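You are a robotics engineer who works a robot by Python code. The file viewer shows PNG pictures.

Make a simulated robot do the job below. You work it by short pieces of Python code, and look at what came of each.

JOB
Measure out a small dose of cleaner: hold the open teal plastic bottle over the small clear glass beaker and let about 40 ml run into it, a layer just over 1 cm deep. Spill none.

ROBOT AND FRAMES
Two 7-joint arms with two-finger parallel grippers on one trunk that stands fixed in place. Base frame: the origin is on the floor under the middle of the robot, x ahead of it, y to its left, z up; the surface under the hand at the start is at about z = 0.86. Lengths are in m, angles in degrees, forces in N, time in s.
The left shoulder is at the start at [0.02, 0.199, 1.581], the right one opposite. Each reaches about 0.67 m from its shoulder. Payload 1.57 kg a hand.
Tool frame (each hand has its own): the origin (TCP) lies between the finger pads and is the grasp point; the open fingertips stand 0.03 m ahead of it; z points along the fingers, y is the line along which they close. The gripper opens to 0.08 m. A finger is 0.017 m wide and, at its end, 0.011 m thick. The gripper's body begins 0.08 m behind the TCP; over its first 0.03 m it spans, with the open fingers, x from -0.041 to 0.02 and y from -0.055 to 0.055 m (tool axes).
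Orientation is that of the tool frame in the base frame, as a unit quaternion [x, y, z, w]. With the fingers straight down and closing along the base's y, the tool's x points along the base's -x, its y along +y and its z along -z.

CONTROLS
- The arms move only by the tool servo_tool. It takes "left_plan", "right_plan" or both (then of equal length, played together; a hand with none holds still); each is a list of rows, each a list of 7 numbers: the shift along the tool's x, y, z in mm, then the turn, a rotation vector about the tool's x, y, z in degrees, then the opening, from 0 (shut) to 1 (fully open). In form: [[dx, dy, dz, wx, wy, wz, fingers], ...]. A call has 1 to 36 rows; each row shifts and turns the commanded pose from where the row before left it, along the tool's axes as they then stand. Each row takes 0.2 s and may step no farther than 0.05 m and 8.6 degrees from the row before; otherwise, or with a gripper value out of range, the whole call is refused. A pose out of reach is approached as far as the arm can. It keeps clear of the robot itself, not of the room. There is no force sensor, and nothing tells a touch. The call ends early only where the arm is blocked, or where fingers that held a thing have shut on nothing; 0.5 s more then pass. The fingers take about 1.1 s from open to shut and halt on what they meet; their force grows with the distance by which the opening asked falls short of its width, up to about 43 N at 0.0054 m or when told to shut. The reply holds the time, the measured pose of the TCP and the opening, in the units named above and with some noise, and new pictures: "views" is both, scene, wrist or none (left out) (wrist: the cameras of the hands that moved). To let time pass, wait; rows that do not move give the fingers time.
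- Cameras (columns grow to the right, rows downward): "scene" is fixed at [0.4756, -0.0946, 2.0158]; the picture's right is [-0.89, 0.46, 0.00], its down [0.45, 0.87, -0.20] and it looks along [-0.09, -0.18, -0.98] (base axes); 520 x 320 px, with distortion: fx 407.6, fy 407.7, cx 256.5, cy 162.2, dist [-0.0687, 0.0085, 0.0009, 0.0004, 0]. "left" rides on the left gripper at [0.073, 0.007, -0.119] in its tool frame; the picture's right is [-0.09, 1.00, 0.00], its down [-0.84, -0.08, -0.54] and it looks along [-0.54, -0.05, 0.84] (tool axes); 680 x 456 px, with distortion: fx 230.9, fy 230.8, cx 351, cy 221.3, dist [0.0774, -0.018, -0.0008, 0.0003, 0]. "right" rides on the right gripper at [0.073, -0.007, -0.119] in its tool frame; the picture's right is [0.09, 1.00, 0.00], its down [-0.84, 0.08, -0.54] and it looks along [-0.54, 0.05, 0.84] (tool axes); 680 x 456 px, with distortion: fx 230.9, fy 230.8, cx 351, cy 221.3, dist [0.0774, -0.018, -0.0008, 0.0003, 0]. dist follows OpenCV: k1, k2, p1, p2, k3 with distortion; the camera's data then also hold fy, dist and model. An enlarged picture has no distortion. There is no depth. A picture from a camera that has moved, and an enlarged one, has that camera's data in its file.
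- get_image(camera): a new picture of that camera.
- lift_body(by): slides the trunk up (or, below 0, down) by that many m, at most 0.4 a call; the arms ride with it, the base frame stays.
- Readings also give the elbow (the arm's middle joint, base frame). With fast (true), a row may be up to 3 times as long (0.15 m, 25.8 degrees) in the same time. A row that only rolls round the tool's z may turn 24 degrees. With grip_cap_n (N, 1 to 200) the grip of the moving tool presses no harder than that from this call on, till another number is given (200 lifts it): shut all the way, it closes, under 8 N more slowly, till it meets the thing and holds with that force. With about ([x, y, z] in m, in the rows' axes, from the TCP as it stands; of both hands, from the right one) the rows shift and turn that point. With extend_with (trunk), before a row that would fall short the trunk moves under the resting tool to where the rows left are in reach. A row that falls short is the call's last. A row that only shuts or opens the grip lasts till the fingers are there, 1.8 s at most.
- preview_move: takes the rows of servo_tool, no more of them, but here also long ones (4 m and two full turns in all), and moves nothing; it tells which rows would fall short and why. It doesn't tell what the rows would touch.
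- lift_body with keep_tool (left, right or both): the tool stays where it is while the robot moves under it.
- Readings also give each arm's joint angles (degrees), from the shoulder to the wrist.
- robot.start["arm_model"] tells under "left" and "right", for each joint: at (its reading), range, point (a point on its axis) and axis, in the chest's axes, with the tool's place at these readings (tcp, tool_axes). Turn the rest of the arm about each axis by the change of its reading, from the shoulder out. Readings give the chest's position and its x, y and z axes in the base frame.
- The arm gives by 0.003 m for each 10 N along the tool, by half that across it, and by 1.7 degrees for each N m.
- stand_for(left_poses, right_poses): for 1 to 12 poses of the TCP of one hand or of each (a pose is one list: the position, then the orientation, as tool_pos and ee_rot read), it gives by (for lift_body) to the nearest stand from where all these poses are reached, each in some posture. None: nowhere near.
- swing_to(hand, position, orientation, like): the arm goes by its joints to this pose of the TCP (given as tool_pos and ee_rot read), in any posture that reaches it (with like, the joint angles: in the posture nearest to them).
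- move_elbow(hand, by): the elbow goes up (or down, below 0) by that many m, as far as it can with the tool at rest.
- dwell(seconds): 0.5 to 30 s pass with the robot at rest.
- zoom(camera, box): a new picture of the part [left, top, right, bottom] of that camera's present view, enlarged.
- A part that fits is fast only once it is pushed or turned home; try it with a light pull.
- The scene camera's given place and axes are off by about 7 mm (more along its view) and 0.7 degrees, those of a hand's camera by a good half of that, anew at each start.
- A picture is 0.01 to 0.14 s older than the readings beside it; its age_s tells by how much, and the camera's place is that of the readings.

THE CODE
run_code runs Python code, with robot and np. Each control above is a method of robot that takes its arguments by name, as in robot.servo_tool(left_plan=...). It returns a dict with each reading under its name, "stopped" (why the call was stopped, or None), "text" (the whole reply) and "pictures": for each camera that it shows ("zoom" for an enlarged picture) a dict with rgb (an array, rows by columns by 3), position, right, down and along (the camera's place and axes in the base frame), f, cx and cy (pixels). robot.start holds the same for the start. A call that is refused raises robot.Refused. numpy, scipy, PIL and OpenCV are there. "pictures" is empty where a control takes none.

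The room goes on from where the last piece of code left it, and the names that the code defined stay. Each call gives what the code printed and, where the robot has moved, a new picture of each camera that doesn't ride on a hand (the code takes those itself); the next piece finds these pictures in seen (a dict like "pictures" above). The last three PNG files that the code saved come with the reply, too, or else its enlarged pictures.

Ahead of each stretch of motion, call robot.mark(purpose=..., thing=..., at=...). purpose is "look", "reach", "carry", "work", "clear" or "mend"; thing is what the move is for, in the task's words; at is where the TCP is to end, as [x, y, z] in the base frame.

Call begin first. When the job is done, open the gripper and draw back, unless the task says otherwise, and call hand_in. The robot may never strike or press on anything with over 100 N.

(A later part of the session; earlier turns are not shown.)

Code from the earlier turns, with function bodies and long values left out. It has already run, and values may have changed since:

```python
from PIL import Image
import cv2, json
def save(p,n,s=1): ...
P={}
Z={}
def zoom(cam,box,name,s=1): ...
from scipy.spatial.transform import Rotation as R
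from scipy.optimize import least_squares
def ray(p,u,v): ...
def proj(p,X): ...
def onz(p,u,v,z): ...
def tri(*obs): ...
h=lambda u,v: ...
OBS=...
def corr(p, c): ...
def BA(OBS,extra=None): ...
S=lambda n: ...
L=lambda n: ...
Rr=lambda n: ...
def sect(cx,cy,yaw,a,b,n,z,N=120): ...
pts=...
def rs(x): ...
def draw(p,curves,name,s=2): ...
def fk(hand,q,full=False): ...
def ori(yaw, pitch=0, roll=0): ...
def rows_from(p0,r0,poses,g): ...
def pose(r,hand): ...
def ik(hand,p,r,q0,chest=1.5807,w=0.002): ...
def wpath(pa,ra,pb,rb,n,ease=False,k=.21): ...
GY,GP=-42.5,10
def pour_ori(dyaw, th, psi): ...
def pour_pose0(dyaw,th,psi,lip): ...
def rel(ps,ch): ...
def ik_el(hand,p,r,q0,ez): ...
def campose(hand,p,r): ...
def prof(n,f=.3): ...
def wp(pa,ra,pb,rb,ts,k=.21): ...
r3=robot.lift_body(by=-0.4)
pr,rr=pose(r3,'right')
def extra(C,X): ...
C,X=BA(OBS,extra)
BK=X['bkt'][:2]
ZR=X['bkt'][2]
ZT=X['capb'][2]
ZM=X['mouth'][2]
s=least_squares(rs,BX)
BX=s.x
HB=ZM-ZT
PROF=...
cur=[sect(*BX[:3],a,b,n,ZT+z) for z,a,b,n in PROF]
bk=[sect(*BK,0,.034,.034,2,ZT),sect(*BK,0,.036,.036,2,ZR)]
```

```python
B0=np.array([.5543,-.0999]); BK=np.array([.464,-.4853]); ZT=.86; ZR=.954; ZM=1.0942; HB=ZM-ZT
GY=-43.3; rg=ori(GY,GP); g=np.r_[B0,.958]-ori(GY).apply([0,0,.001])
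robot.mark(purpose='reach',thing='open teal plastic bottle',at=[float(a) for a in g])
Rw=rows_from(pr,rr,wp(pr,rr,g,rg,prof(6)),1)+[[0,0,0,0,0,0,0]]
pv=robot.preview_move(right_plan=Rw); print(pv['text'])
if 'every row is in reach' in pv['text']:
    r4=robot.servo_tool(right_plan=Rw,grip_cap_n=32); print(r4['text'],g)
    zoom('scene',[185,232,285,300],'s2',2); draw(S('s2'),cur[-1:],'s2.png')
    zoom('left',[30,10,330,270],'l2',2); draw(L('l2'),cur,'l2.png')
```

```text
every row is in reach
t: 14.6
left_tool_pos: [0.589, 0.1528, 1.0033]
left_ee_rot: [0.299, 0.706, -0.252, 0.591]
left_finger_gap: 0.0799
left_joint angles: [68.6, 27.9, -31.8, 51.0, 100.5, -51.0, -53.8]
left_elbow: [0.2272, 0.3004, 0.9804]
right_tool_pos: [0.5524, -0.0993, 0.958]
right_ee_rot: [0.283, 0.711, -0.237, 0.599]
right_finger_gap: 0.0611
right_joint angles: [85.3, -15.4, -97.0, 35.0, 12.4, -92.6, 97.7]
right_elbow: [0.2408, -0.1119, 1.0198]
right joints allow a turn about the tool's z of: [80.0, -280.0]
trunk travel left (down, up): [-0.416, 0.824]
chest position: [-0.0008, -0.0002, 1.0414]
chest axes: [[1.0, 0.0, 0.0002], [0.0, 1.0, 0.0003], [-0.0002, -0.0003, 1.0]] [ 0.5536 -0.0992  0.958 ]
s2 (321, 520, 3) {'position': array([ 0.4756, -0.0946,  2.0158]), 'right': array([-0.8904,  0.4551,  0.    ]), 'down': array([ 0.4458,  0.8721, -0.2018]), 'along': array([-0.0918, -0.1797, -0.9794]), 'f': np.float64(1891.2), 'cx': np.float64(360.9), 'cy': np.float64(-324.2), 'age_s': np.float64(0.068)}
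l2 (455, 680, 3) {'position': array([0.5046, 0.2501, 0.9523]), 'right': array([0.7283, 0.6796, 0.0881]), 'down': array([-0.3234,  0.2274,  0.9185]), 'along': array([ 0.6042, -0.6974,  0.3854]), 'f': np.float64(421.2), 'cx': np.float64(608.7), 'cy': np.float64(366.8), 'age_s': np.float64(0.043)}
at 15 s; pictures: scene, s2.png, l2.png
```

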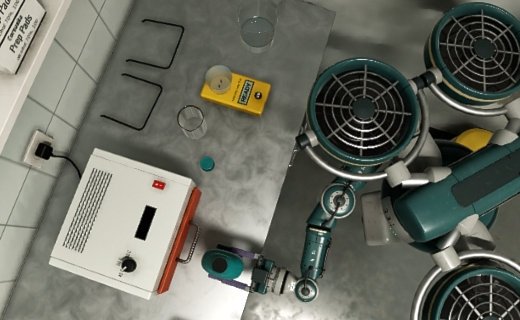

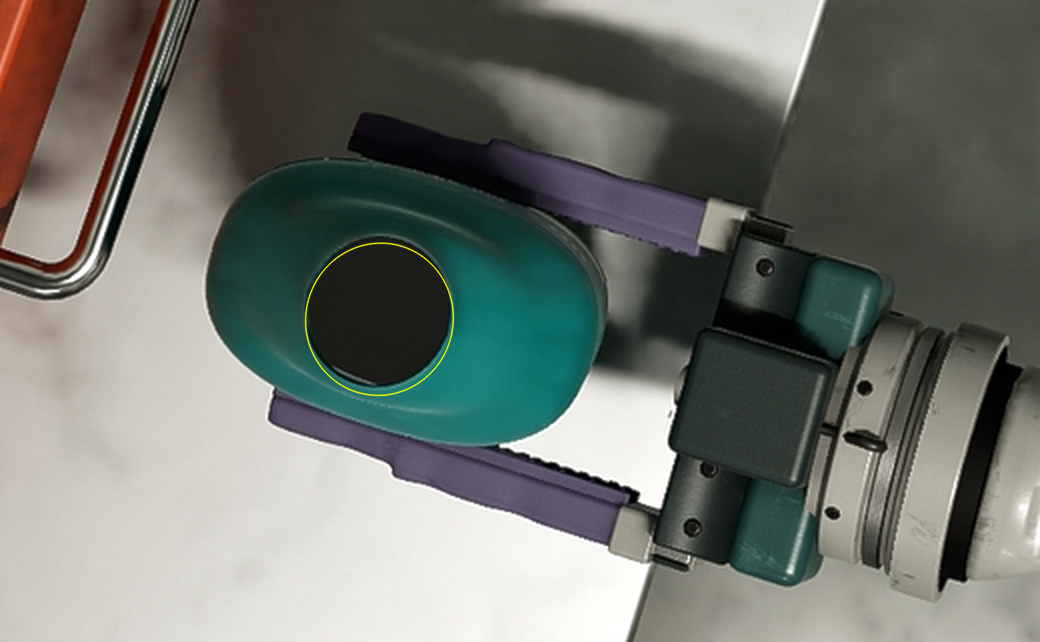

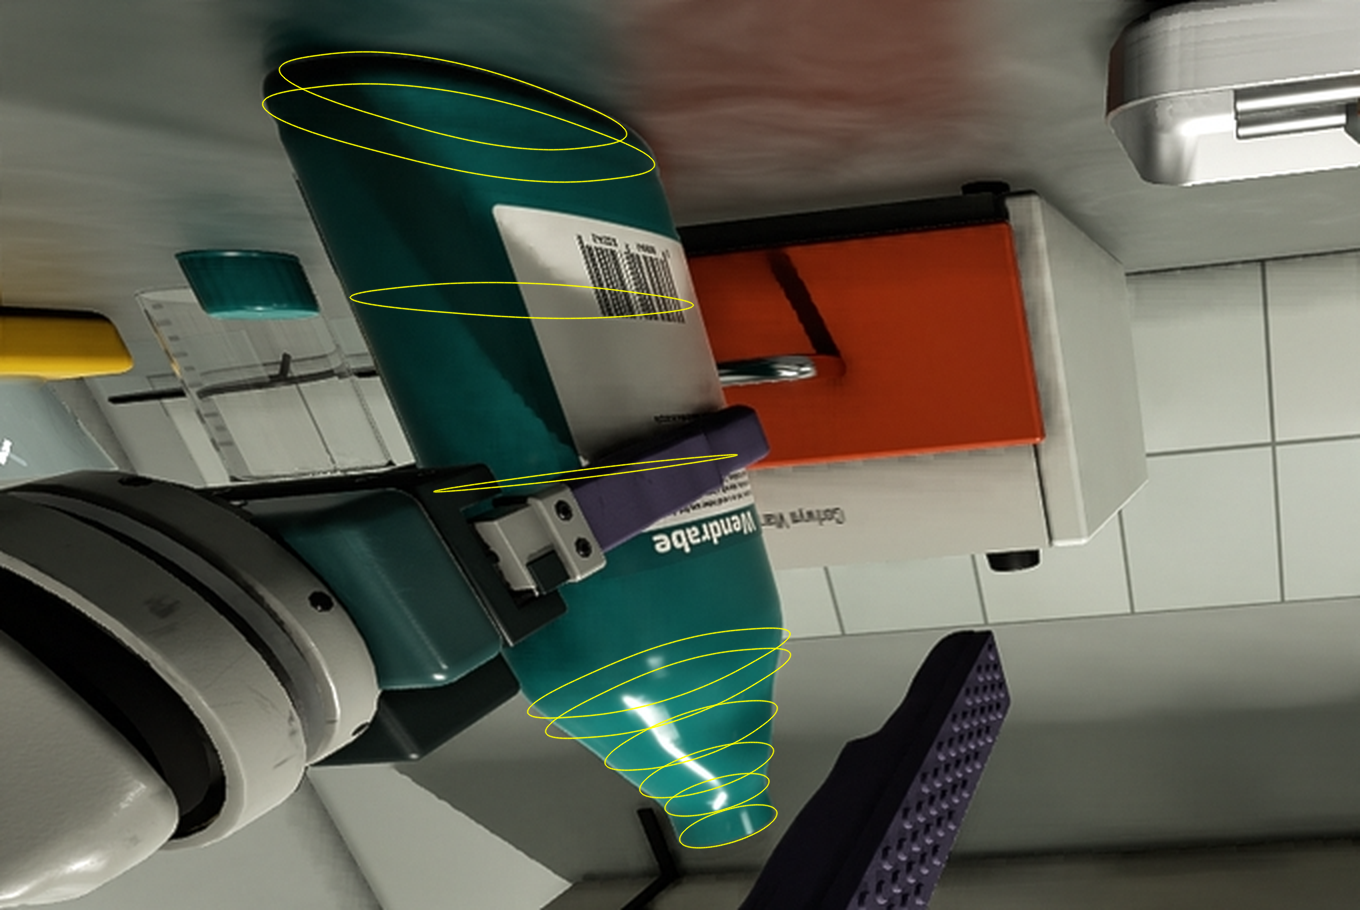

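```python
pg,rgm=pose(r4,'right')
Mw=onz(S('s2'),*h(378,310),ZM)+(np.r_[B0,ZM]-onz(S('st2'),*h(471.5,358),ZM)); print(Mw)
m_t=rg.inv().apply(Mw-pg); print('mouth in tool',m_t)
u_t=rg.inv().apply([0,0,1.])
zs=np.r_[np.arange(0,HB,.003),HB]
def shape(z): return [np.interp(z,PROF[:,0],PROF[:,i]) for i in (1,2,3)]
surf=np.vstack([sect(Mw[0],Mw[1],np.radians(-44.5),*shape(z),ZT+z,72) for z in zs]); surf_t=rg.inv().apply(surf-pg)
# inner volume samples
rng=np.random.default_rng(0); N=1500000
V=rng.uniform([-.05,-.032,.002],[.05,.032,HB],(N,3)); a,b,n=shape(V[:,2]); V=V[(abs(V[:,0]/(a-.001))**n+abs(V[:,1]/(b-.001))**n)<1]; dv=.1*.064*(HB-.002)/N*1e6
vol_t=rg.inv().apply(R.from_euler('z',-44.5,degrees=True).apply(V)+[Mw[0],Mw[1],ZT]-pg); print('capacity',len(V)*dv)
def box(lo,hi,s=.006): return np.array(np.meshgrid(*[np.linspace(l,k,max(2,int((k-l)/s)+1)) for l,k in zip(lo,hi)])).reshape(3,-1).T
hand_t=np.vstack([box([-.009,.03,-.08],[.009,.047,.03]),box([-.009,-.047,-.08],[.009,-.03,.03]),box([-.045,-.055,-.21],[.04,.055,-.07],.01),box([.03,-.035,-.15],[.1,.025,-.095],.01)])
DY,PSI=-55,35
d=np.array([np.cos(np.radians(DY)),np.sin(np.radians(DY))])
def lip_of(p,r):
    u=r.apply(u_t); dn=np.array([0,0,-1.])+u*u[2]; dn/=np.linalg.norm(dn); return p+r.apply(m_t)+dn*.0172
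def dcyl(Q,c,rad,top):
    a=np.hypot(*(Q[:,:2]-c).T)-rad; b=Q[:,2]-top; return np.where((a>0)&(b>0),np.hypot(a,b),np.maximum(a,b)).min()
e1=np.array([.7071,.7071]); e2=np.array([.7071,-.7071])
def dbox(Q,o,l1,l2,top):
    s=(Q[:,:2]-o)@e1; t=(Q[:,:2]-o)@e2
    D=np.c_[np.maximum(l1[0]-s,s-l1[1]),np.maximum(l2[0]-t,t-l2[1]),Q[:,2]-top]; return (np.linalg.norm(np.maximum(D,0),axis=1)+np.minimum(D.max(1),0)).min()
mc=onz(S('sm'),*h(850,545),.895)[:2]; cup=onz(S('sm'),*h(468,209),.96)[:2]; print(mc,cup)
def clear(p,r):
    Q=p+r.apply(np.vstack([surf_t,hand_t]))
    return dict(beaker=dcyl(Q,BK,.036,ZR+.001),table=Q[:,2].min()-ZT,cap=dcyl(Q,X['cap'][:2],.02,.883),cup=dcyl(Q,cup,.037,.965),meter=dbox(Q,mc,(-.1,0),(0,.17),.905),oven=dbox(Q,X['door1'][:2],(-.012,.29),(0,.27),1.02),handle=dbox(Q,X['door1'][:2],(.085,.19),(-.045,0),.945))
def off(th): return np.interp(th,[35,60,80],[.016,.010,.007])
TH=np.arange(30,106,5); LZ=[]
for th in TH:
    r=pour_ori(DY,th,PSI); l0=lip_of(np.zeros(3),r)
    for z in np.arange(ZR+.012,1.2,.001):
        p=np.r_[BK-off(th)*d,z]-l0; c=clear(p,r)
        if c['beaker']>.009 and min(c['table'],c['cap'],c['meter'])>.015: break
    LZ.append(z); keep=(r.apply(vol_t)[:,2]<l0[2]+.0005).sum()*dv
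    print(th,round(z-ZR,3),p,'holds',round(keep),{k:round(v,3) for k,v in c.items()})
sc=corr(P['scene'],C['scene'])
for z in (1.1,1.2,1.25,1.3): print(z,onz(sc,364,110,z),onz(sc,441,3,z+.4),np.linalg.norm(onz(sc,364,110,z)-onz(sc,308,110,z)))
```

```text
[ 0.5523 -0.1024  1.0942]
mouth in tool [-0.1345 -0.0023 -0.0217]
capacity 986.0546995200003
[ 0.2792 -0.4237] [ 0.3443 -0.5522]
30 0.134 [ 0.4055 -0.4022  0.9802] holds 978 {'beaker': np.float64(0.015), 'table': np.float64(0.015), 'cap': np.float64(0.03), 'cup': np.float64(0.058), 'meter': np.float64(0.028), 'oven': np.float64(0.096), 'handle': np.float64(0.192)}
35 0.125 [ 0.4002 -0.3948  0.979 ] holds 975 {'beaker': np.float64(0.026), 'table': np.float64(0.016), 'cap': np.float64(0.039), 'cup': np.float64(0.063), 'meter': np.float64(0.041), 'oven': np.float64(0.097), 'handle': np.float64(0.189)}
40 0.114 [ 0.3961 -0.3889  0.9767] holds 972 {'beaker': np.float64(0.033), 'table': np.float64(0.016), 'cap': np.float64(0.046), 'cup': np.float64(0.064), 'meter': np.float64(0.051), 'oven': np.float64(0.098), 'handle': np.float64(0.188)}
45 0.101 [ 0.3925 -0.3837  0.973 ] holds 967 {'beaker': np.float64(0.032), 'table': np.float64(0.015), 'cap': np.float64(0.052), 'cup': np.float64(0.062), 'meter': np.float64(0.051), 'oven': np.float64(0.099), 'handle': np.float64(0.188)}
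50 0.087 [ 0.3893 -0.3792  0.969 ] holds 957 {'beaker': np.float64(0.028), 'table': np.float64(0.015), 'cap': np.float64(0.055), 'cup': np.float64(0.059), 'meter': np.float64(0.05), 'oven': np.float64(0.1), 'handle': np.float64(0.189)}
55 0.072 [ 0.3867 -0.3754  0.9645] holds 940 {'beaker': np.float64(0.021), 'table': np.float64(0.016), 'cap': np.float64(0.056), 'cup': np.float64(0.056), 'meter': np.float64(0.048), 'oven': np.float64(0.101), 'handle': np.float64(0.189)}
60 0.056 [ 0.3846 -0.3724  0.9594] holds 917 {'beaker': np.float64(0.016), 'table': np.float64(0.015), 'cap': np.float64(0.055), 'cup': np.float64(0.052), 'meter': np.float64(0.045), 'oven': np.float64(0.101), 'handle': np.float64(0.188)}
65 0.039 [ 0.3827 -0.3698  0.9538] holds 883 {'beaker': np.float64(0.01), 'table': np.float64(0.015), 'cap': np.float64(0.052), 'cup': np.float64(0.048), 'meter': np.float64(0.043), 'oven': np.float64(0.101), 'handle': np.float64(0.187)}
70 0.033 [ 0.3815 -0.368   0.9594] holds 831 {'beaker': np.float64(0.01), 'table': np.float64(0.026), 'cap': np.float64(0.056), 'cup': np.float64(0.048), 'meter': np.float64(0.05), 'oven': np.float64(0.101), 'handle': np.float64(0.188)}
75 0.029 [ 0.3808 -0.3671  0.9673] holds 742 {'beaker': np.float64(0.01), 'table': np.float64(0.04), 'cap': np.float64(0.061), 'cup': np.float64(0.049), 'meter': np.float64(0.06), 'oven': np.float64(0.101), 'handle': np.float64(0.189)}
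80 0.025 [ 0.3808 -0.367   0.9753] holds 588 {'beaker': np.float64(0.009), 'table': np.float64(0.055), 'cap': np.float64(0.065), 'cup': np.float64(0.049), 'meter': np.float64(0.069), 'oven': np.float64(0.101), 'handle': np.float64(0.189)}
85 0.022 [ 0.3809 -0.3672  0.9843] holds 399 {'beaker': np.float64(0.01), 'table': np.float64(0.068), 'cap': np.float64(0.07), 'cup': np.float64(0.05), 'meter': np.float64(0.077), 'oven': np.float64(0.101), 'handle': np.float64(0.19)}
90 0.018 [ 0.3816 -0.3682  0.9922] holds 216 {'beaker': np.float64(0.009), 'table': np.float64(0.076), 'cap': np.float64(0.073), 'cup': np.float64(0.051), 'meter': np.float64(0.08), 'oven': np.float64(0.1), 'handle': np.float64(0.192)}
95 0.016 [ 0.3829 -0.37    1.002 ] holds 77 {'beaker': np.float64(0.01), 'table': np.float64(0.086), 'cap': np.float64(0.077), 'cup': np.float64(0.052), 'meter': np.float64(0.085), 'oven': np.float64(0.099), 'handle': np.float64(0.194)}
100 0.013 [ 0.3848 -0.3727  1.0106] holds 20 {'beaker': np.float64(0.01), 'table': np.float64(0.094), 'cap': np.float64(0.08), 'cup': np.float64(0.053), 'meter': np.float64(0.088), 'oven': np.float64(0.098), 'handle': np.float64(0.196)}
105 0.012 [ 0.3873 -0.3763  1.0208] holds 4 {'beaker': np.float64(0.011), 'table': np.float64(0.099), 'cap': np.float64(0.084), 'cup': np.float64(0.054), 'meter': np.float64(0.094), 'oven': np.float64(0.099), 'handle': np.float64(0.2)}
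1.1 [ 0.0947 -0.2634  1.1   ] [ 0.0796 -0.2792  1.5   ] 0.13230723519085522
1.2 [ 0.1366 -0.2453  1.2   ] [ 0.1578 -0.2435  1.6   ] 0.1176653488462161
1.25 [ 0.1576 -0.2362  1.25  ] [ 0.197  -0.2257  1.65  ] 0.11034440567389651
1.3 [ 0.1785 -0.2272  1.3   ] [ 0.2361 -0.2079  1.7   ] 0.10302346250157696
at 15 s; pictures: none, as the robot has not moved
```

```python
LZs=np.array(LZ); LZs[7]+=.003
from scipy.interpolate import PchipInterpolator
lz=PchipInterpolator(TH,LZs); DCOR=np.zeros(3)
def pour_pose(th):
    r=pour_ori(DY,th,PSI); return np.r_[BK-off(th)*d,float(lz(th))]-lip_of(np.zeros(3),r)+DCOR,r
mid=(np.array([.425,-.26,1.02]),ori(-14,GP))
robot.mark(purpose='carry',thing='open teal plastic bottle',at=[float(a) for a in pour_pose(45)[0]])
r5=robot.lift_body(by=.075); print(r5['text'])
p5,_=pose(r5,'right')
seg=wp(p5,rg,*mid,prof(11),k=0)
full=seg+wp(*mid,*pour_pose(45),prof(10),k=0)+[pour_pose(t) for t in range(50,101,5)]
pv=robot.preview_move(right_plan=rows_from(p5,rg,full,0)); print(pv['text'])
cl=[clear(*q) for q in full]; print({k:round(min(c[k] for c in cl),3) for k in cl[0]})
if 'every row is in reach' in pv['text'] and r5['right_finger_gap']>.055:
    r6=robot.servo_tool(right_plan=rows_from(p5,rg,seg,0)); print(r6['text'])
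    p6,q6=pose(r6,'right'); print(p6-mid[0],np.degrees((mid[1].inv()*q6).as_rotvec()))
    uv=proj(sc,p6+q6.apply(m_t))[0]; acc=[]
    for i in range(6):
        p=robot.zoom(camera='scene',box=[int(uv[0]-16),int(uv[1]-12),int(uv[0]+16),int(uv[1]+12)])['pictures']['zoom']; acc.append(p['rgb'].astype(float))
    a=np.mean(acc,0); p=dict(p); p['rgb']=np.clip((a/130)**0.8*255,0,255).astype(np.uint8); Z['mouth2']=p; save(p,'mouth2.png',2)
    zoom('left',[0,60,230,290],'l3',2)
```

```text
t: 16.2
left_tool_pos: [0.5888, 0.1523, 1.0772]
left_ee_rot: [0.298, 0.705, -0.252, 0.592]
left_finger_gap: 0.0799
left_joint angles: [68.8, 28.0, -32.6, 50.5, 101.5, -50.6, -54.4]
left_elbow: [0.2329, 0.3012, 1.0583]
right_tool_pos: [0.5499, -0.0998, 1.0317]
right_ee_rot: [0.283, 0.712, -0.238, 0.597]
right_finger_gap: 0.0611
right_joint angles: [85.8, -15.3, -99.1, 35.4, 14.7, -92.6, 98.5]
right_elbow: [0.243, -0.1107, 1.0959]
trunk travel left (down, up): [-0.491, 0.749]
chest position: [-0.001, 0.0013, 1.1169]
chest axes: [[1.0, 0.0, -0.0011], [0.0, 1.0, 0.0002], [0.0011, -0.0002, 1.0]]
every row is in reach
{'beaker': np.float64(0.009), 'table': np.float64(0.015), 'cap': np.float64(0.05), 'cup': np.float64(0.048), 'meter': np.float64(0.045), 'oven': np.float64(0.054), 'handle': np.float64(0.024)}
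t: 19.6
left_tool_pos: [0.5896, 0.1531, 1.078]
left_ee_rot: [0.299, 0.706, -0.253, 0.591]
left_finger_gap: 0.0799
left_joint angles: [68.9, 28.0, -32.7, 50.5, 101.5, -50.7, -54.3]
left_elbow: [0.2329, 0.3012, 1.0583]
right_tool_pos: [0.4283, -0.2598, 1.0192]
right_ee_rot: [0.095, 0.761, -0.081, 0.637]
right_finger_gap: 0.0611
right_joint angles: [89.9, 65.9, -107.7, 137.2, -4.1, -84.9, 101.2]
right_elbow: [0.1425, -0.4062, 1.11]
right joints allow a turn about the tool's z of: [80.0, -60.0]
trunk travel left (down, up): [-0.491, 0.749]
chest position: [-0.0007, 0.0015, 1.1168]
chest axes: [[1.0, 0.0, -0.0008], [0.0, 1.0, 0.0004], [0.0008, -0.0004, 1.0]]
[ 0.0033  0.0002 -0.0008] [ 0.3568  0.1217 -0.0677]
l3 (455, 680, 3) {'position': array([0.5045, 0.2508, 1.0261]), 'right': array([0.7282, 0.6797, 0.0877]), 'down': array([-0.3229,  0.2274,  0.9187]), 'along': array([ 0.6045, -0.6974,  0.385 ]), 'f': np.float64(475.3), 'cx': np.float64(686.9), 'cy': np.float64(317.1), 'age_s': np.float64(0.018)}
at 20 s; pictures: scene, mouth2.png, l3.png
```

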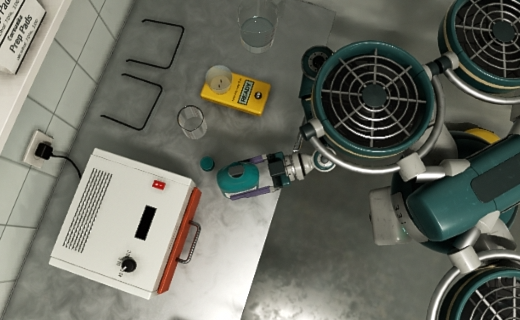

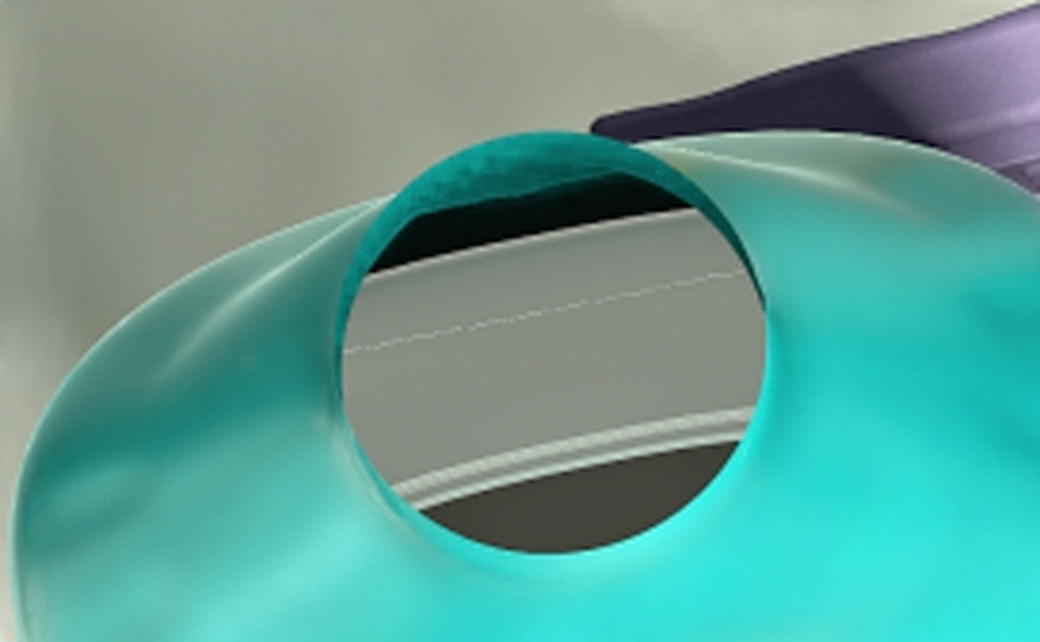

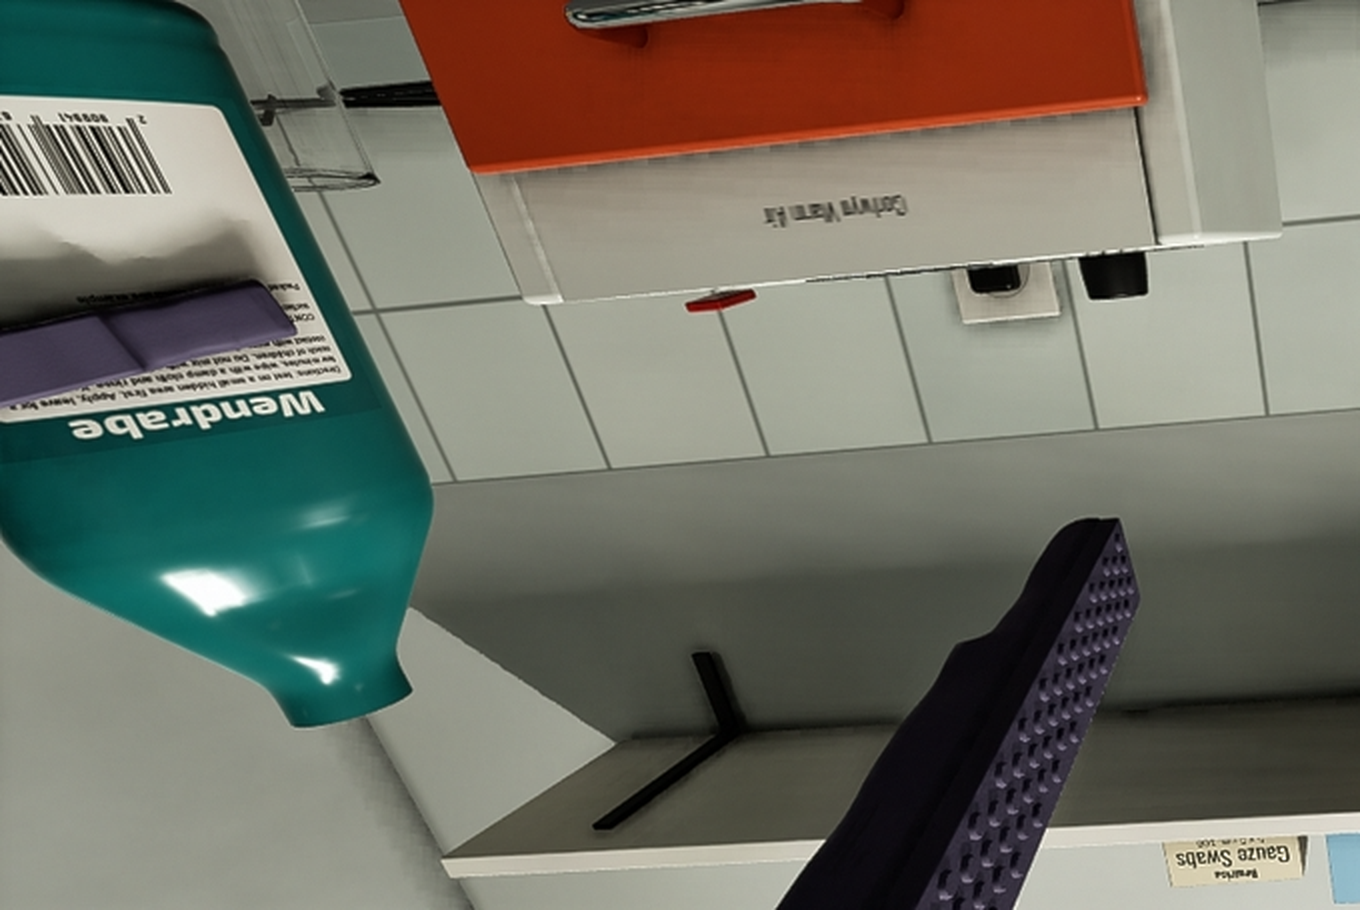

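```python
pm=S('mouth2')
Mw6=p6+q6.apply(m_t); print('pred',Mw6,'seen',onz(pm,*h(551,342),Mw6[2]),tri((pm,*h(551,342)),(L('l3'),*h(352,705))))
Ms=onz(pm,*h(551,342),Mw6[2]); ax=q6.apply(u_t); ny=q6.apply([0,1,0.]); nz=np.cross(-ax,ny)
for name,pp in [('top',[(380,273),(540,233),(680,210)]),('line',[(360,350),(550,310),(730,272)]),('bot1',[(410,482),(570,438),(740,408)]),('bot2',[(430,510),(580,467),(730,442)])]:
    for bb in (.029,.030):
        out=[]
        for q in pp:
            o,dd=ray(pm,*h(*q)); T=np.linspace(.85,1.25,2000); Q=o+T[:,None]*dd-Ms
            k=abs(Q@nz/(bb+.018))**2.65+abs(Q@ny/bb)**2.65; i=np.argmax(k>1); out.append(round(HB+(Q@ax)[i],4))
        print(name,bb,out)
hz=vol_t@u_t-m_t@u_t+HB
for z in (.09,.1,.11,.12,.13,.14,.15): print(z,(hz<z).sum()*dv)
draw(L('l3'),[p6+q6.apply(surf_t[i*72:(i+1)*72]) for i in (2,30,56,60,64,68,72,75,len(zs)-1)],'a.png')
```

```text
pred [ 0.43   -0.2623  1.1554] seen [ 0.4289 -0.2623  1.1554] (array([ 0.4291, -0.2622,  1.1558]), [np.float64(0.0001), np.float64(0.0001)])
top 0.029 [np.float64(0.1364), np.float64(0.1364), np.float64(0.135)]
top 0.03 [np.float64(0.1317), np.float64(0.1315), np.float64(0.1301)]
line 0.029 [np.float64(0.1063), np.float64(0.1015), np.float64(0.1045)]
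line 0.03 [np.float64(0.1012), np.float64(0.0964), np.float64(0.0994)]
bot1 0.029 [np.float64(0.0364), np.float64(0.0371), np.float64(0.0369)]
bot1 0.03 [np.float64(0.0311), np.float64(0.0318), np.float64(0.0314)]
bot2 0.029 [np.float64(0.0187), np.float64(0.0208), np.float64(0.0192)]
bot2 0.03 [np.float64(0.0132), np.float64(0.0153), np.float64(0.0139)]
0.09 437.37315840000014
0.1 486.72785664000014
0.11 536.3550028800001
0.12 585.9098265600002
0.13 636.2453376000002
0.14 686.2717440000002
0.15 736.0633497600002
at 20 s; pictures: a.png
```

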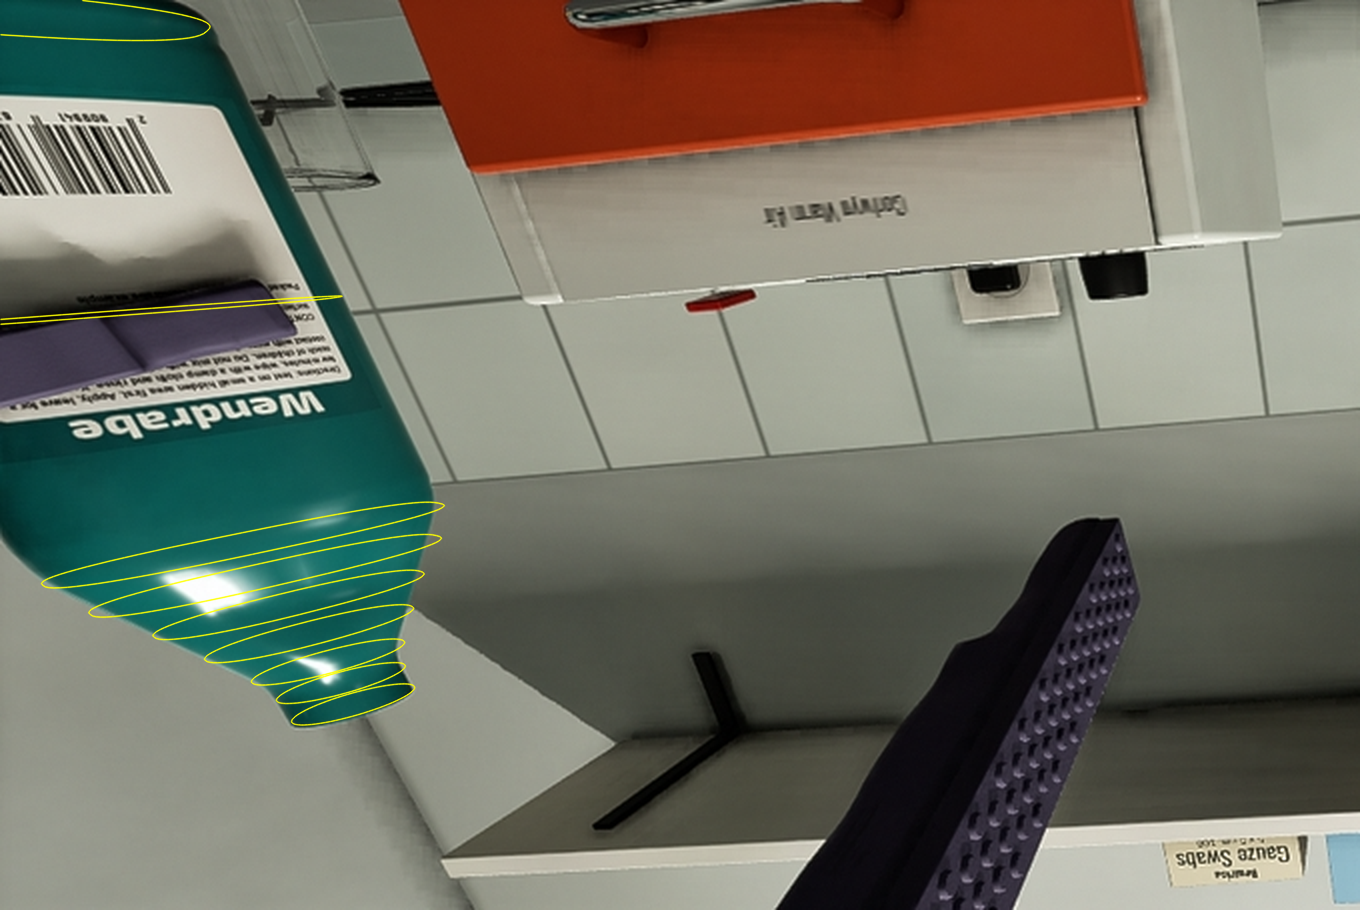

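```python
cmd=(mid[0]+[.002,0,0],mid[1])
# one flowing path: the carry blends into the tilt
def blend(a,th_end,ts,thm=45):
    b=pour_pose(thm); ang=np.degrees((a[1].inv()*b[1]).magnitude()); tot=ang+th_end-thm; out=[]
    for t in ts:
        s=t*tot
        if s<ang:
            k=s/ang; kp=1-(1-k)**1.4; out.append((a[0]+(b[0]-a[0])*kp,wp(*a,*b,[k],k=0)[0][1]))
        else: out.append(pour_pose(thm+s-ang))
    return out
seg=blend(cmd,60,prof(18,.35))
cl=[clear(*q) for q in seg]; print({k:round(min(c[k] for c in cl),3) for k in cl[0]})
pv=robot.preview_move(right_plan=rows_from(*cmd,seg+[pour_pose(t) for t in range(65,101,5)],0)); print(pv['text'])
def side(p,zc=.925,hw=.07,hh=.08,ppm=5000):
    q=corr(p,C['left']); n=np.r_[BK,0]-np.r_[q['position'][:2],0]; n/=np.linalg.norm(n); rt=np.cross(n,[0,0,1])
    xs=np.arange(-hw,hw,1/ppm); zz=zc+np.arange(hh,-hh,-1/ppm); XX,ZZ=np.meshgrid(xs,zz)
    uv=proj(q,np.r_[BK,0]+XX.reshape(-1,1)*rt+ZZ.reshape(-1,1)*[0,0,1]).astype(np.float32)
    return cv2.remap(p['rgb'],uv[:,0].reshape(XX.shape),uv[:,1].reshape(XX.shape),cv2.INTER_CUBIC)
if 'every row is in reach' in pv['text']:
    robot.mark(purpose='carry',thing='open teal plastic bottle',at=[float(a) for a in seg[-1][0]])
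    r7=robot.servo_tool(right_plan=rows_from(*cmd,seg,0)); print(r7['text']); cmd=seg[-1]; th_now=60
    p7,q7=pose(r7,'right'); print(p7-cmd[0],np.degrees((cmd[1].inv()*q7).as_rotvec()),'lip',lip_of(p7,q7))
    pL=robot.get_image(camera='left')['pictures']['left']; print(proj(corr(pL,C['left']),[[*BK,ZT],[*BK,ZR],[*BK,1.03]]))
    zoom('left',[10,60,190,195],'l4'); Image.fromarray(side(Z['l4'],zc=.95,hw=.1,hh=.105,ppm=4000)).save('l4s.png')
    zoom('scene',[160,90,250,160],'s4'); draw(S('s4'),[sect(*BK,0,.0355,.0355,2,ZR),p7+q7.apply(surf_t[-72:]),[np.r_[lip_of(p7,q7)[:2],ZR]]],'s4.png')
    draw(L('l4'),[sect(*BK,0,.0355,.0355,2,ZR),p7+q7.apply(surf_t[-72:])],'l4.png')
```

```text
{'beaker': np.float64(0.016), 'table': np.float64(0.014), 'cap': np.float64(0.043), 'cup': np.float64(0.052), 'meter': np.float64(0.045), 'oven': np.float64(0.053), 'handle': np.float64(0.095)}
every row is in reach
t: 23.4
left_tool_pos: [0.5897, 0.1533, 1.0781]
left_ee_rot: [0.299, 0.705, -0.253, 0.592]
left_finger_gap: 0.0799
left_joint angles: [69.1, 28.0, -32.7, 50.5, 101.4, -50.7, -54.1]
left_elbow: [0.2329, 0.3012, 1.0583]
right_tool_pos: [0.3849, -0.3721, 0.9594]
right_ee_rot: [0.263, 0.848, 0.314, 0.337]
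right_finger_gap: 0.061
right_joint angles: [87.6, 98.2, -96.1, 102.8, 121.1, -33.0, 19.4]
right_elbow: [0.0117, -0.4384, 1.1143]
right joints allow a turn about the tool's z of: [150.0, -190.0]
trunk travel left (down, up): [-0.491, 0.749]
chest position: [-0.0003, 0.0011, 1.1143]
chest axes: [[1.0, 0.0, -0.0006], [0.0, 1.0, 0.0007], [0.0006, -0.0007, 1.0]]
[ 0.0003  0.0003 -0.    ] [-0.0263  0.0244 -0.0248] lip [ 0.4587 -0.4768  1.01  ]
[[ 33.9131  42.0936]
 [ 64.601  103.1531]
 [ 86.903  145.8058]]
l4 (455, 680, 3) {'position': array([0.5046, 0.251 , 1.0263]), 'right': array([0.7282, 0.6797, 0.088 ]), 'down': array([-0.323 ,  0.2271,  0.9187]), 'along': array([ 0.6044, -0.6975,  0.3849]), 'f': np.float64(816.2), 'cx': np.float64(1167.4), 'cy': np.float64(540.2), 'age_s': np.float64(0.021)}
s4 (321, 520, 3) {'position': array([ 0.4756, -0.0946,  2.0158]), 'right': array([-0.8904,  0.4551,  0.    ]), 'down': array([ 0.4458,  0.8721, -0.2018]), 'along': array([-0.0918, -0.1797, -0.9794]), 'f': np.float64(1856.8), 'cx': np.float64(496.0), 'cy': np.float64(331.0), 'age_s': np.float64(0.112)}
at 23 s; pictures: scene, l4s.png, s4.png, l4.png
```

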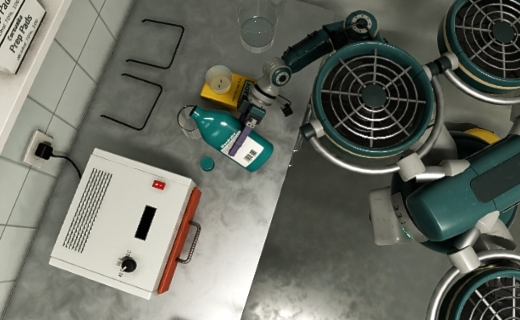

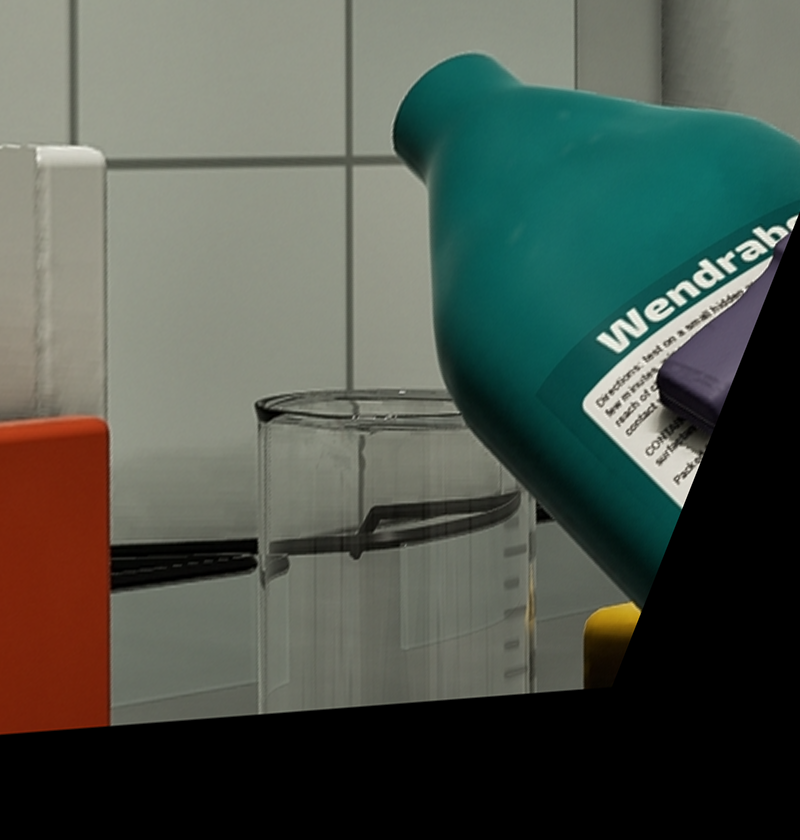

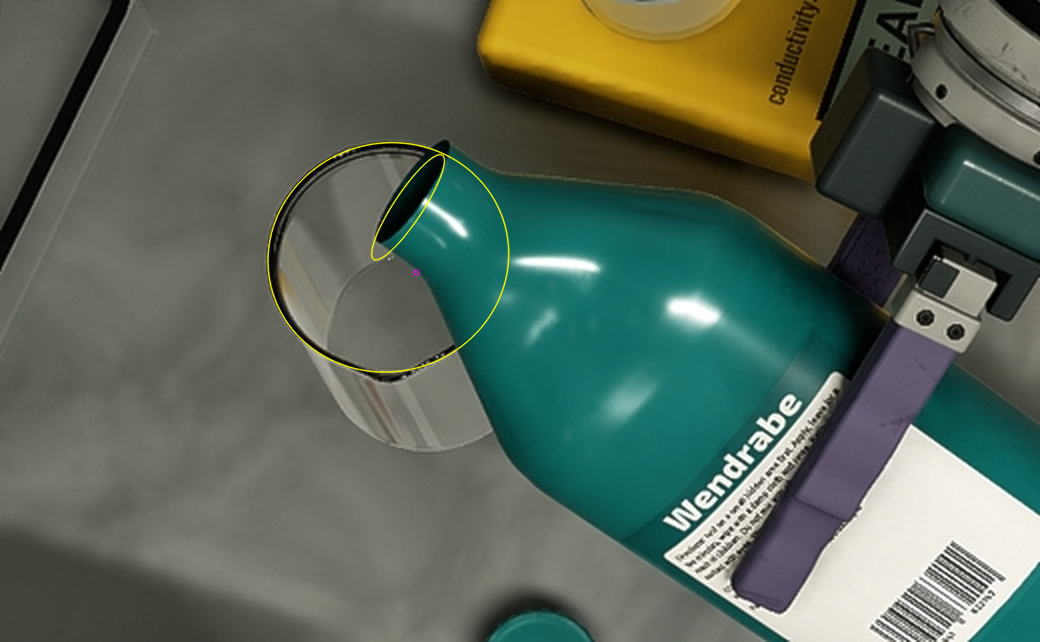

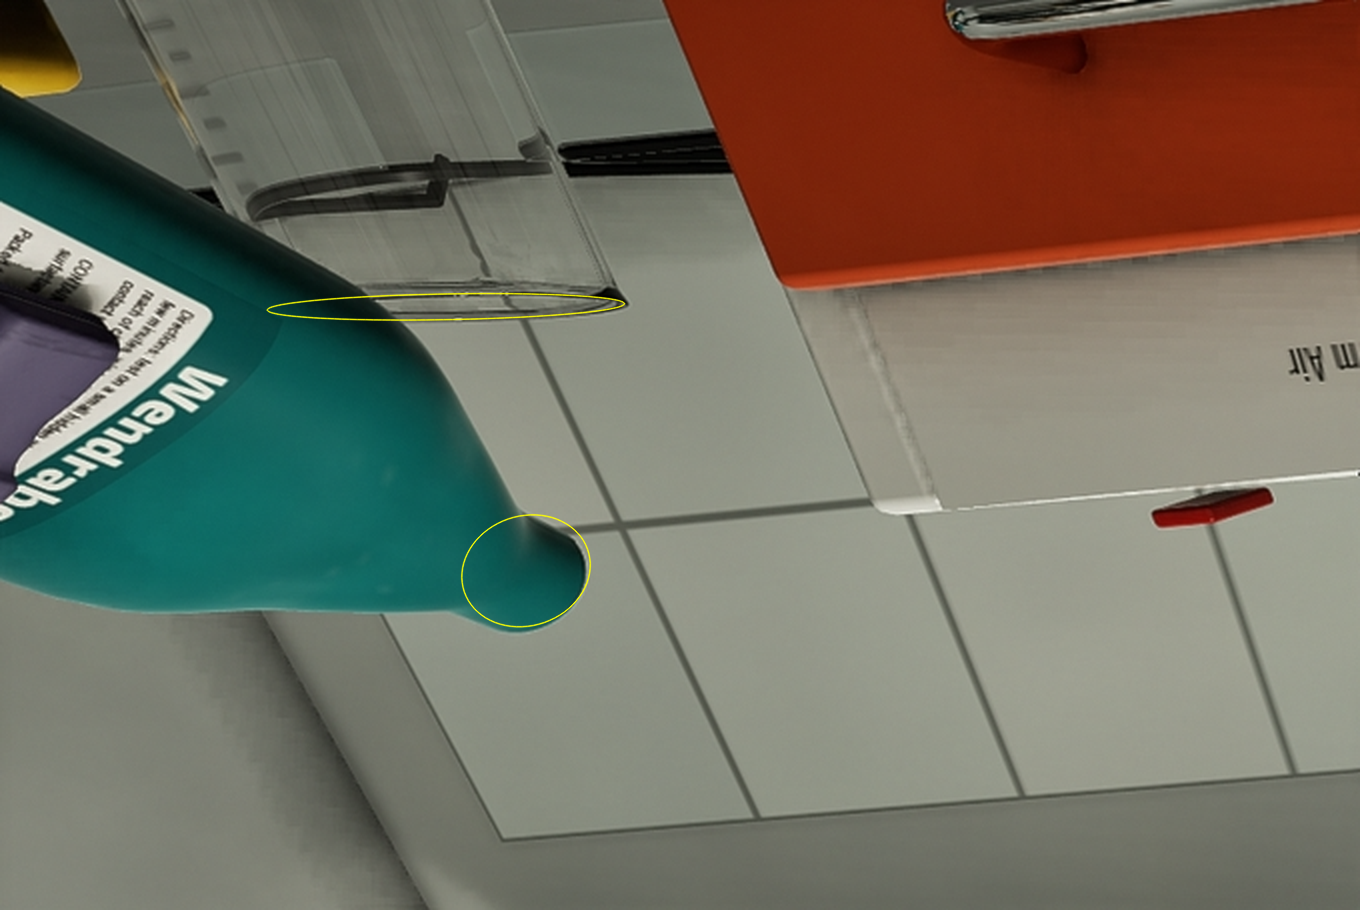

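```python
Mp=p7+q7.apply(m_t); uvl=proj(L('l4'),Mp)[0]+[-2.5,2.5]
Mm=tri((S('s4'),*h(414,191.5)),(L('l4'),*uvl)); print(Mp,Mm,Mm[0]-Mp)
LB=[0,28,118,112]
def lev_pic():
    p=robot.zoom(camera='left',box=LB)['pictures']['zoom']; return p
def view(p): return side(p,zc=.905,hw=.05,hh=.06,ppm=6000)
ref=lev_pic(); print({k:v for k,v in ref.items() if k!='rgb'}); Image.fromarray(view(ref)).save('ref.png')
Z['rgrip']=robot.get_image(camera='right')['pictures']['right']; draw(Rr('rgrip'),[p7+q7.apply(surf_t[i*72:(i+1)*72]) for i in (2,16,30,56)]+[sect(*BK,0,.034,.034,2,z) for z in (ZT,ZR)],'rgrip.png')
zoom('scene',[172,98,215,142],'sref',2)
```

```text
[ 0.4537 -0.4697  1.0249] (array([ 0.4512, -0.4725,  1.0261]), [np.float64(0.0009), np.float64(0.0009)]) [-0.0026 -0.0028  0.0012]
{'position': array([0.5046, 0.251 , 1.0263]), 'right': array([0.7282, 0.6797, 0.088 ]), 'down': array([-0.323 ,  0.2271,  0.9187]), 'along': array([ 0.6044, -0.6975,  0.3849]), 'f': 1333.4, 'cx': 1903.8, 'cy': 1036.3, 'age_s': 0.021}
sref (321, 520, 3) {'position': array([ 0.4756, -0.0946,  2.0158]), 'right': array([-0.8904,  0.4551,  0.    ]), 'down': array([ 0.4458,  0.8721, -0.2018]), 'along': array([-0.0918, -0.1797, -0.9794]), 'f': np.float64(2949.6), 'cx': np.float64(717.6), 'cy': np.float64(467.2), 'age_s': np.float64(0.112)}
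at 23 s; pictures: ref.png, rgrip.png, sref.png
```

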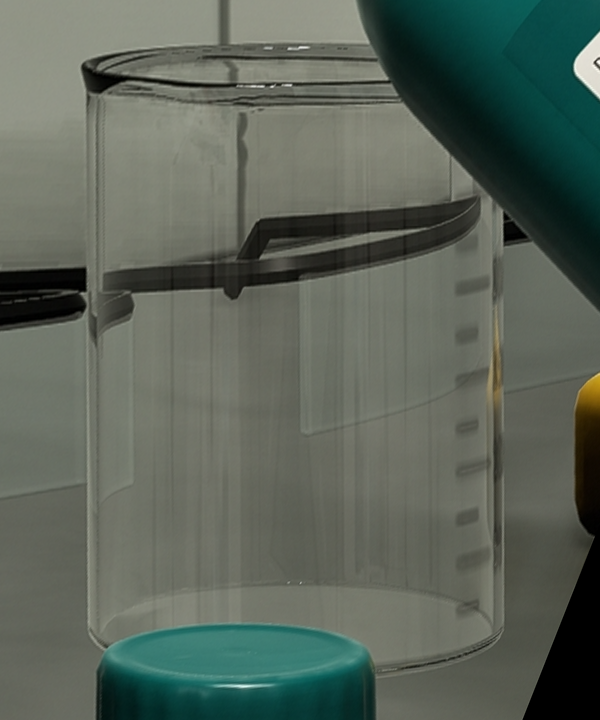

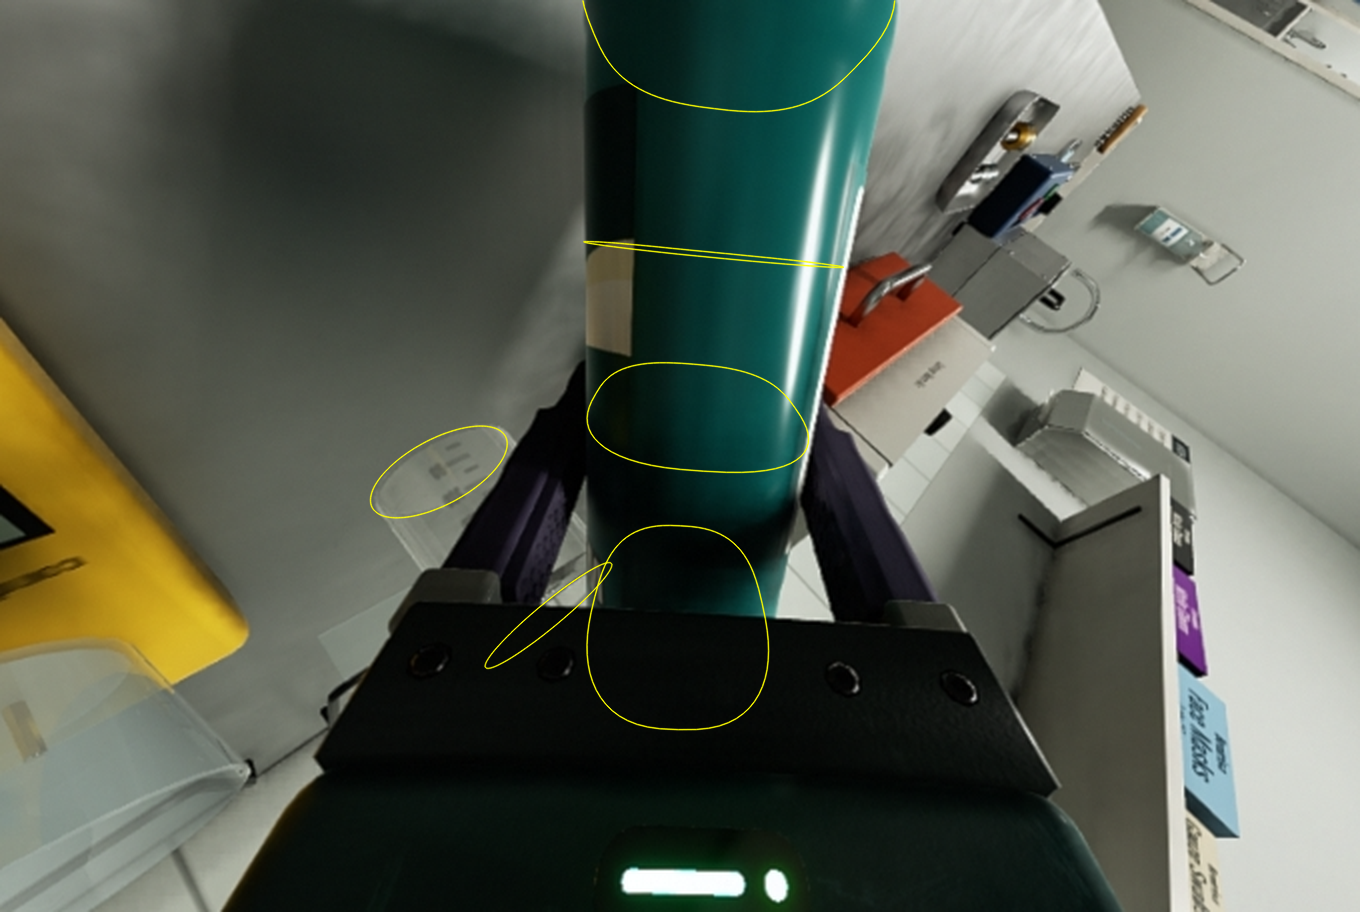

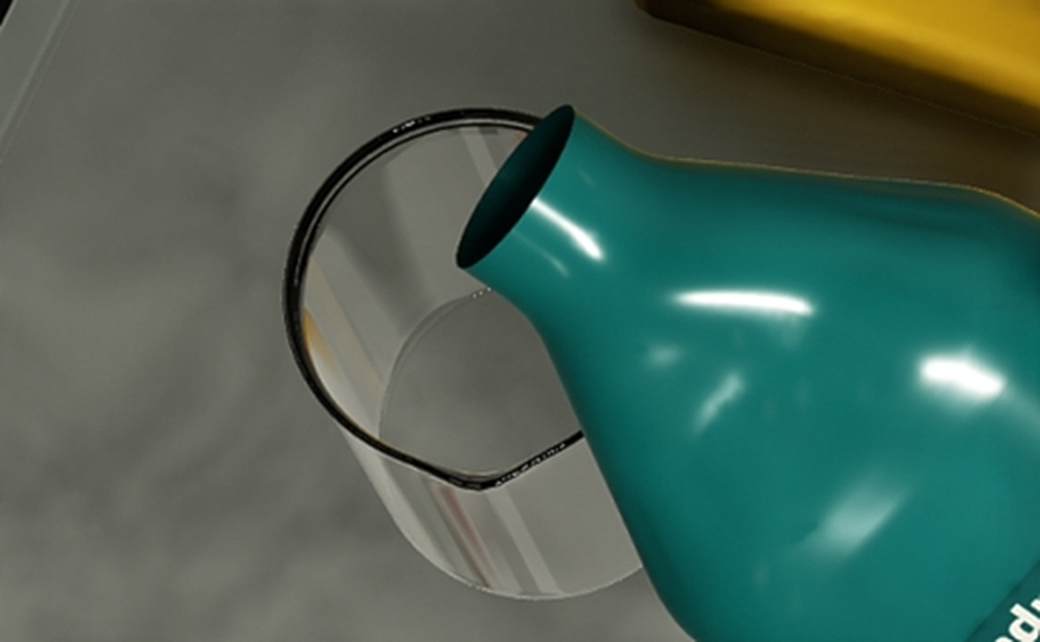

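```python
DC=np.array([.0026,.0028,-.0005])
def hp(a):
    a=a.astype(np.float32); return cv2.GaussianBlur(a,(0,0),2.5)-cv2.GaussianBlur(a,(0,0),25)
def align(v,v0):
    g0=cv2.cvtColor(v0,cv2.COLOR_RGB2GRAY).astype(np.float32); g1=cv2.cvtColor(v,cv2.COLOR_RGB2GRAY).astype(np.float32)
    t=g0[45:345,25:125]; res=cv2.matchTemplate(g1[20:370,0:150],t,cv2.TM_CCOEFF_NORMED); _,_,_,(x,y)=cv2.minMaxLoc(res)
    def sub(a,b,c): return .5*(a-c)/(a-2*b+c)
    fx=sub(*res[y,x-1:x+2]) if 0<x<50 else 0; fy=sub(*res[y-1:y+2,x]) if 0<y<50 else 0
    return cv2.warpAffine(v,np.float32([[1,0,25-x-fx],[0,1,25-y-fy]]),v.shape[1::-1],flags=cv2.INTER_CUBIC,borderMode=cv2.BORDER_REPLICATE)
V0=view(ref)
def score(v,v0):
    D=hp(v)-hp(v0); stream=np.abs(D[330:570,130:430].mean(0)).max(); bottom=np.abs(D[540:612,150:440].mean(1)).max()
    b2=np.abs((v[595:655,385:450].astype(float)-v0[595:655,385:450]).mean((0,1))-(v[595:655,10:70].astype(float)-v0[595:655,10:70]).mean((0,1))).max()
    return np.round([stream,bottom,b2],2)
LOG=[]
def look(t=None):
    r=robot.zoom(camera='left',box=LB); v=align(view(r['pictures']['zoom']),V0); LOG.append((r.get('t',t),th_now,v)); return v
def tilt_to(th,n=2):
    global cmd,th_now,last
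    seg=[pour_pose(th_now+(th-th_now)*t) for t in (prof(n) if n>2 else np.arange(1,n+1)/n)]
    last=robot.servo_tool(right_plan=rows_from(*cmd,seg,0)); cmd=seg[-1]; th_now=th
    p,q=pose(last,'right'); print('t',last['t'],'th',round(th,2),'meas',round(np.degrees(np.arccos(q.apply(u_t)[2])),2),'dp',p-cmd[0],last['right_finger_gap'],last['stopped'])
    return last
print('noise',score(look(),V0))
robot.mark(purpose='work',thing='open teal plastic bottle over the small clear glass beaker',at=[float(a) for a in pour_pose(80)[0]+DC])
ts_=prof(8,.4); seg=[]
for t in ts_:
    p,r=pour_pose(60+13*t); seg.append((p+DC*t,r))
last=robot.servo_tool(right_plan=rows_from(*cmd,seg,0)); DCOR=DC; cmd=seg[-1]; th_now=73
v=look(last['t']); s=score(v,V0); print(s,last['t'])
if s.max()>12: tilt_to(68,2)
p8,q8=pose(last,'right'); print(p8-cmd[0],last['right_joint angles'])
Image.fromarray(np.hstack([V0,v])).save('v.png')
zoom('scene',[172,98,215,142],'s5'); draw(S('s5'),[sect(*BK,0,.0355,.0355,2,ZR),p8-DC+q8.apply(surf_t[-72:]),[np.r_[(lip_of(p8,q8)-DC)[:2],ZR]]],'s5.png')
zoom('right',[140,195,320,320],'r5')
```

```text
noise [0.33 1.01 1.01]
[0.42 0.94 0.16] 25.3
[-0.0002  0.0001  0.0007] [88.4, 94.8, -94.9, 95.5, 131.3, -43.0, 21.1]
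s5 (321, 520, 3) {'position': array([ 0.4756, -0.0946,  2.0158]), 'right': array([-0.8904,  0.4551,  0.    ]), 'down': array([ 0.4458,  0.8721, -0.2018]), 'along': array([-0.0918, -0.1797, -0.9794]), 'f': np.float64(2949.6), 'cx': np.float64(717.6), 'cy': np.float64(467.2), 'age_s': np.float64(0.081)}
r5 (455, 680, 3) {'position': array([ 0.2544, -0.3719,  1.0137]), 'right': array([0.2677, 0.5878, 0.7635]), 'down': array([ 0.2312, -0.8084,  0.5413]), 'along': array([ 0.9354,  0.0315, -0.3522]), 'f': np.float64(850.4), 'cx': np.float64(767.0), 'cy': np.float64(96.4), 'age_s': np.float64(0.023)}
at 26 s; pictures: scene, v.png, s5.png, r5.png
```

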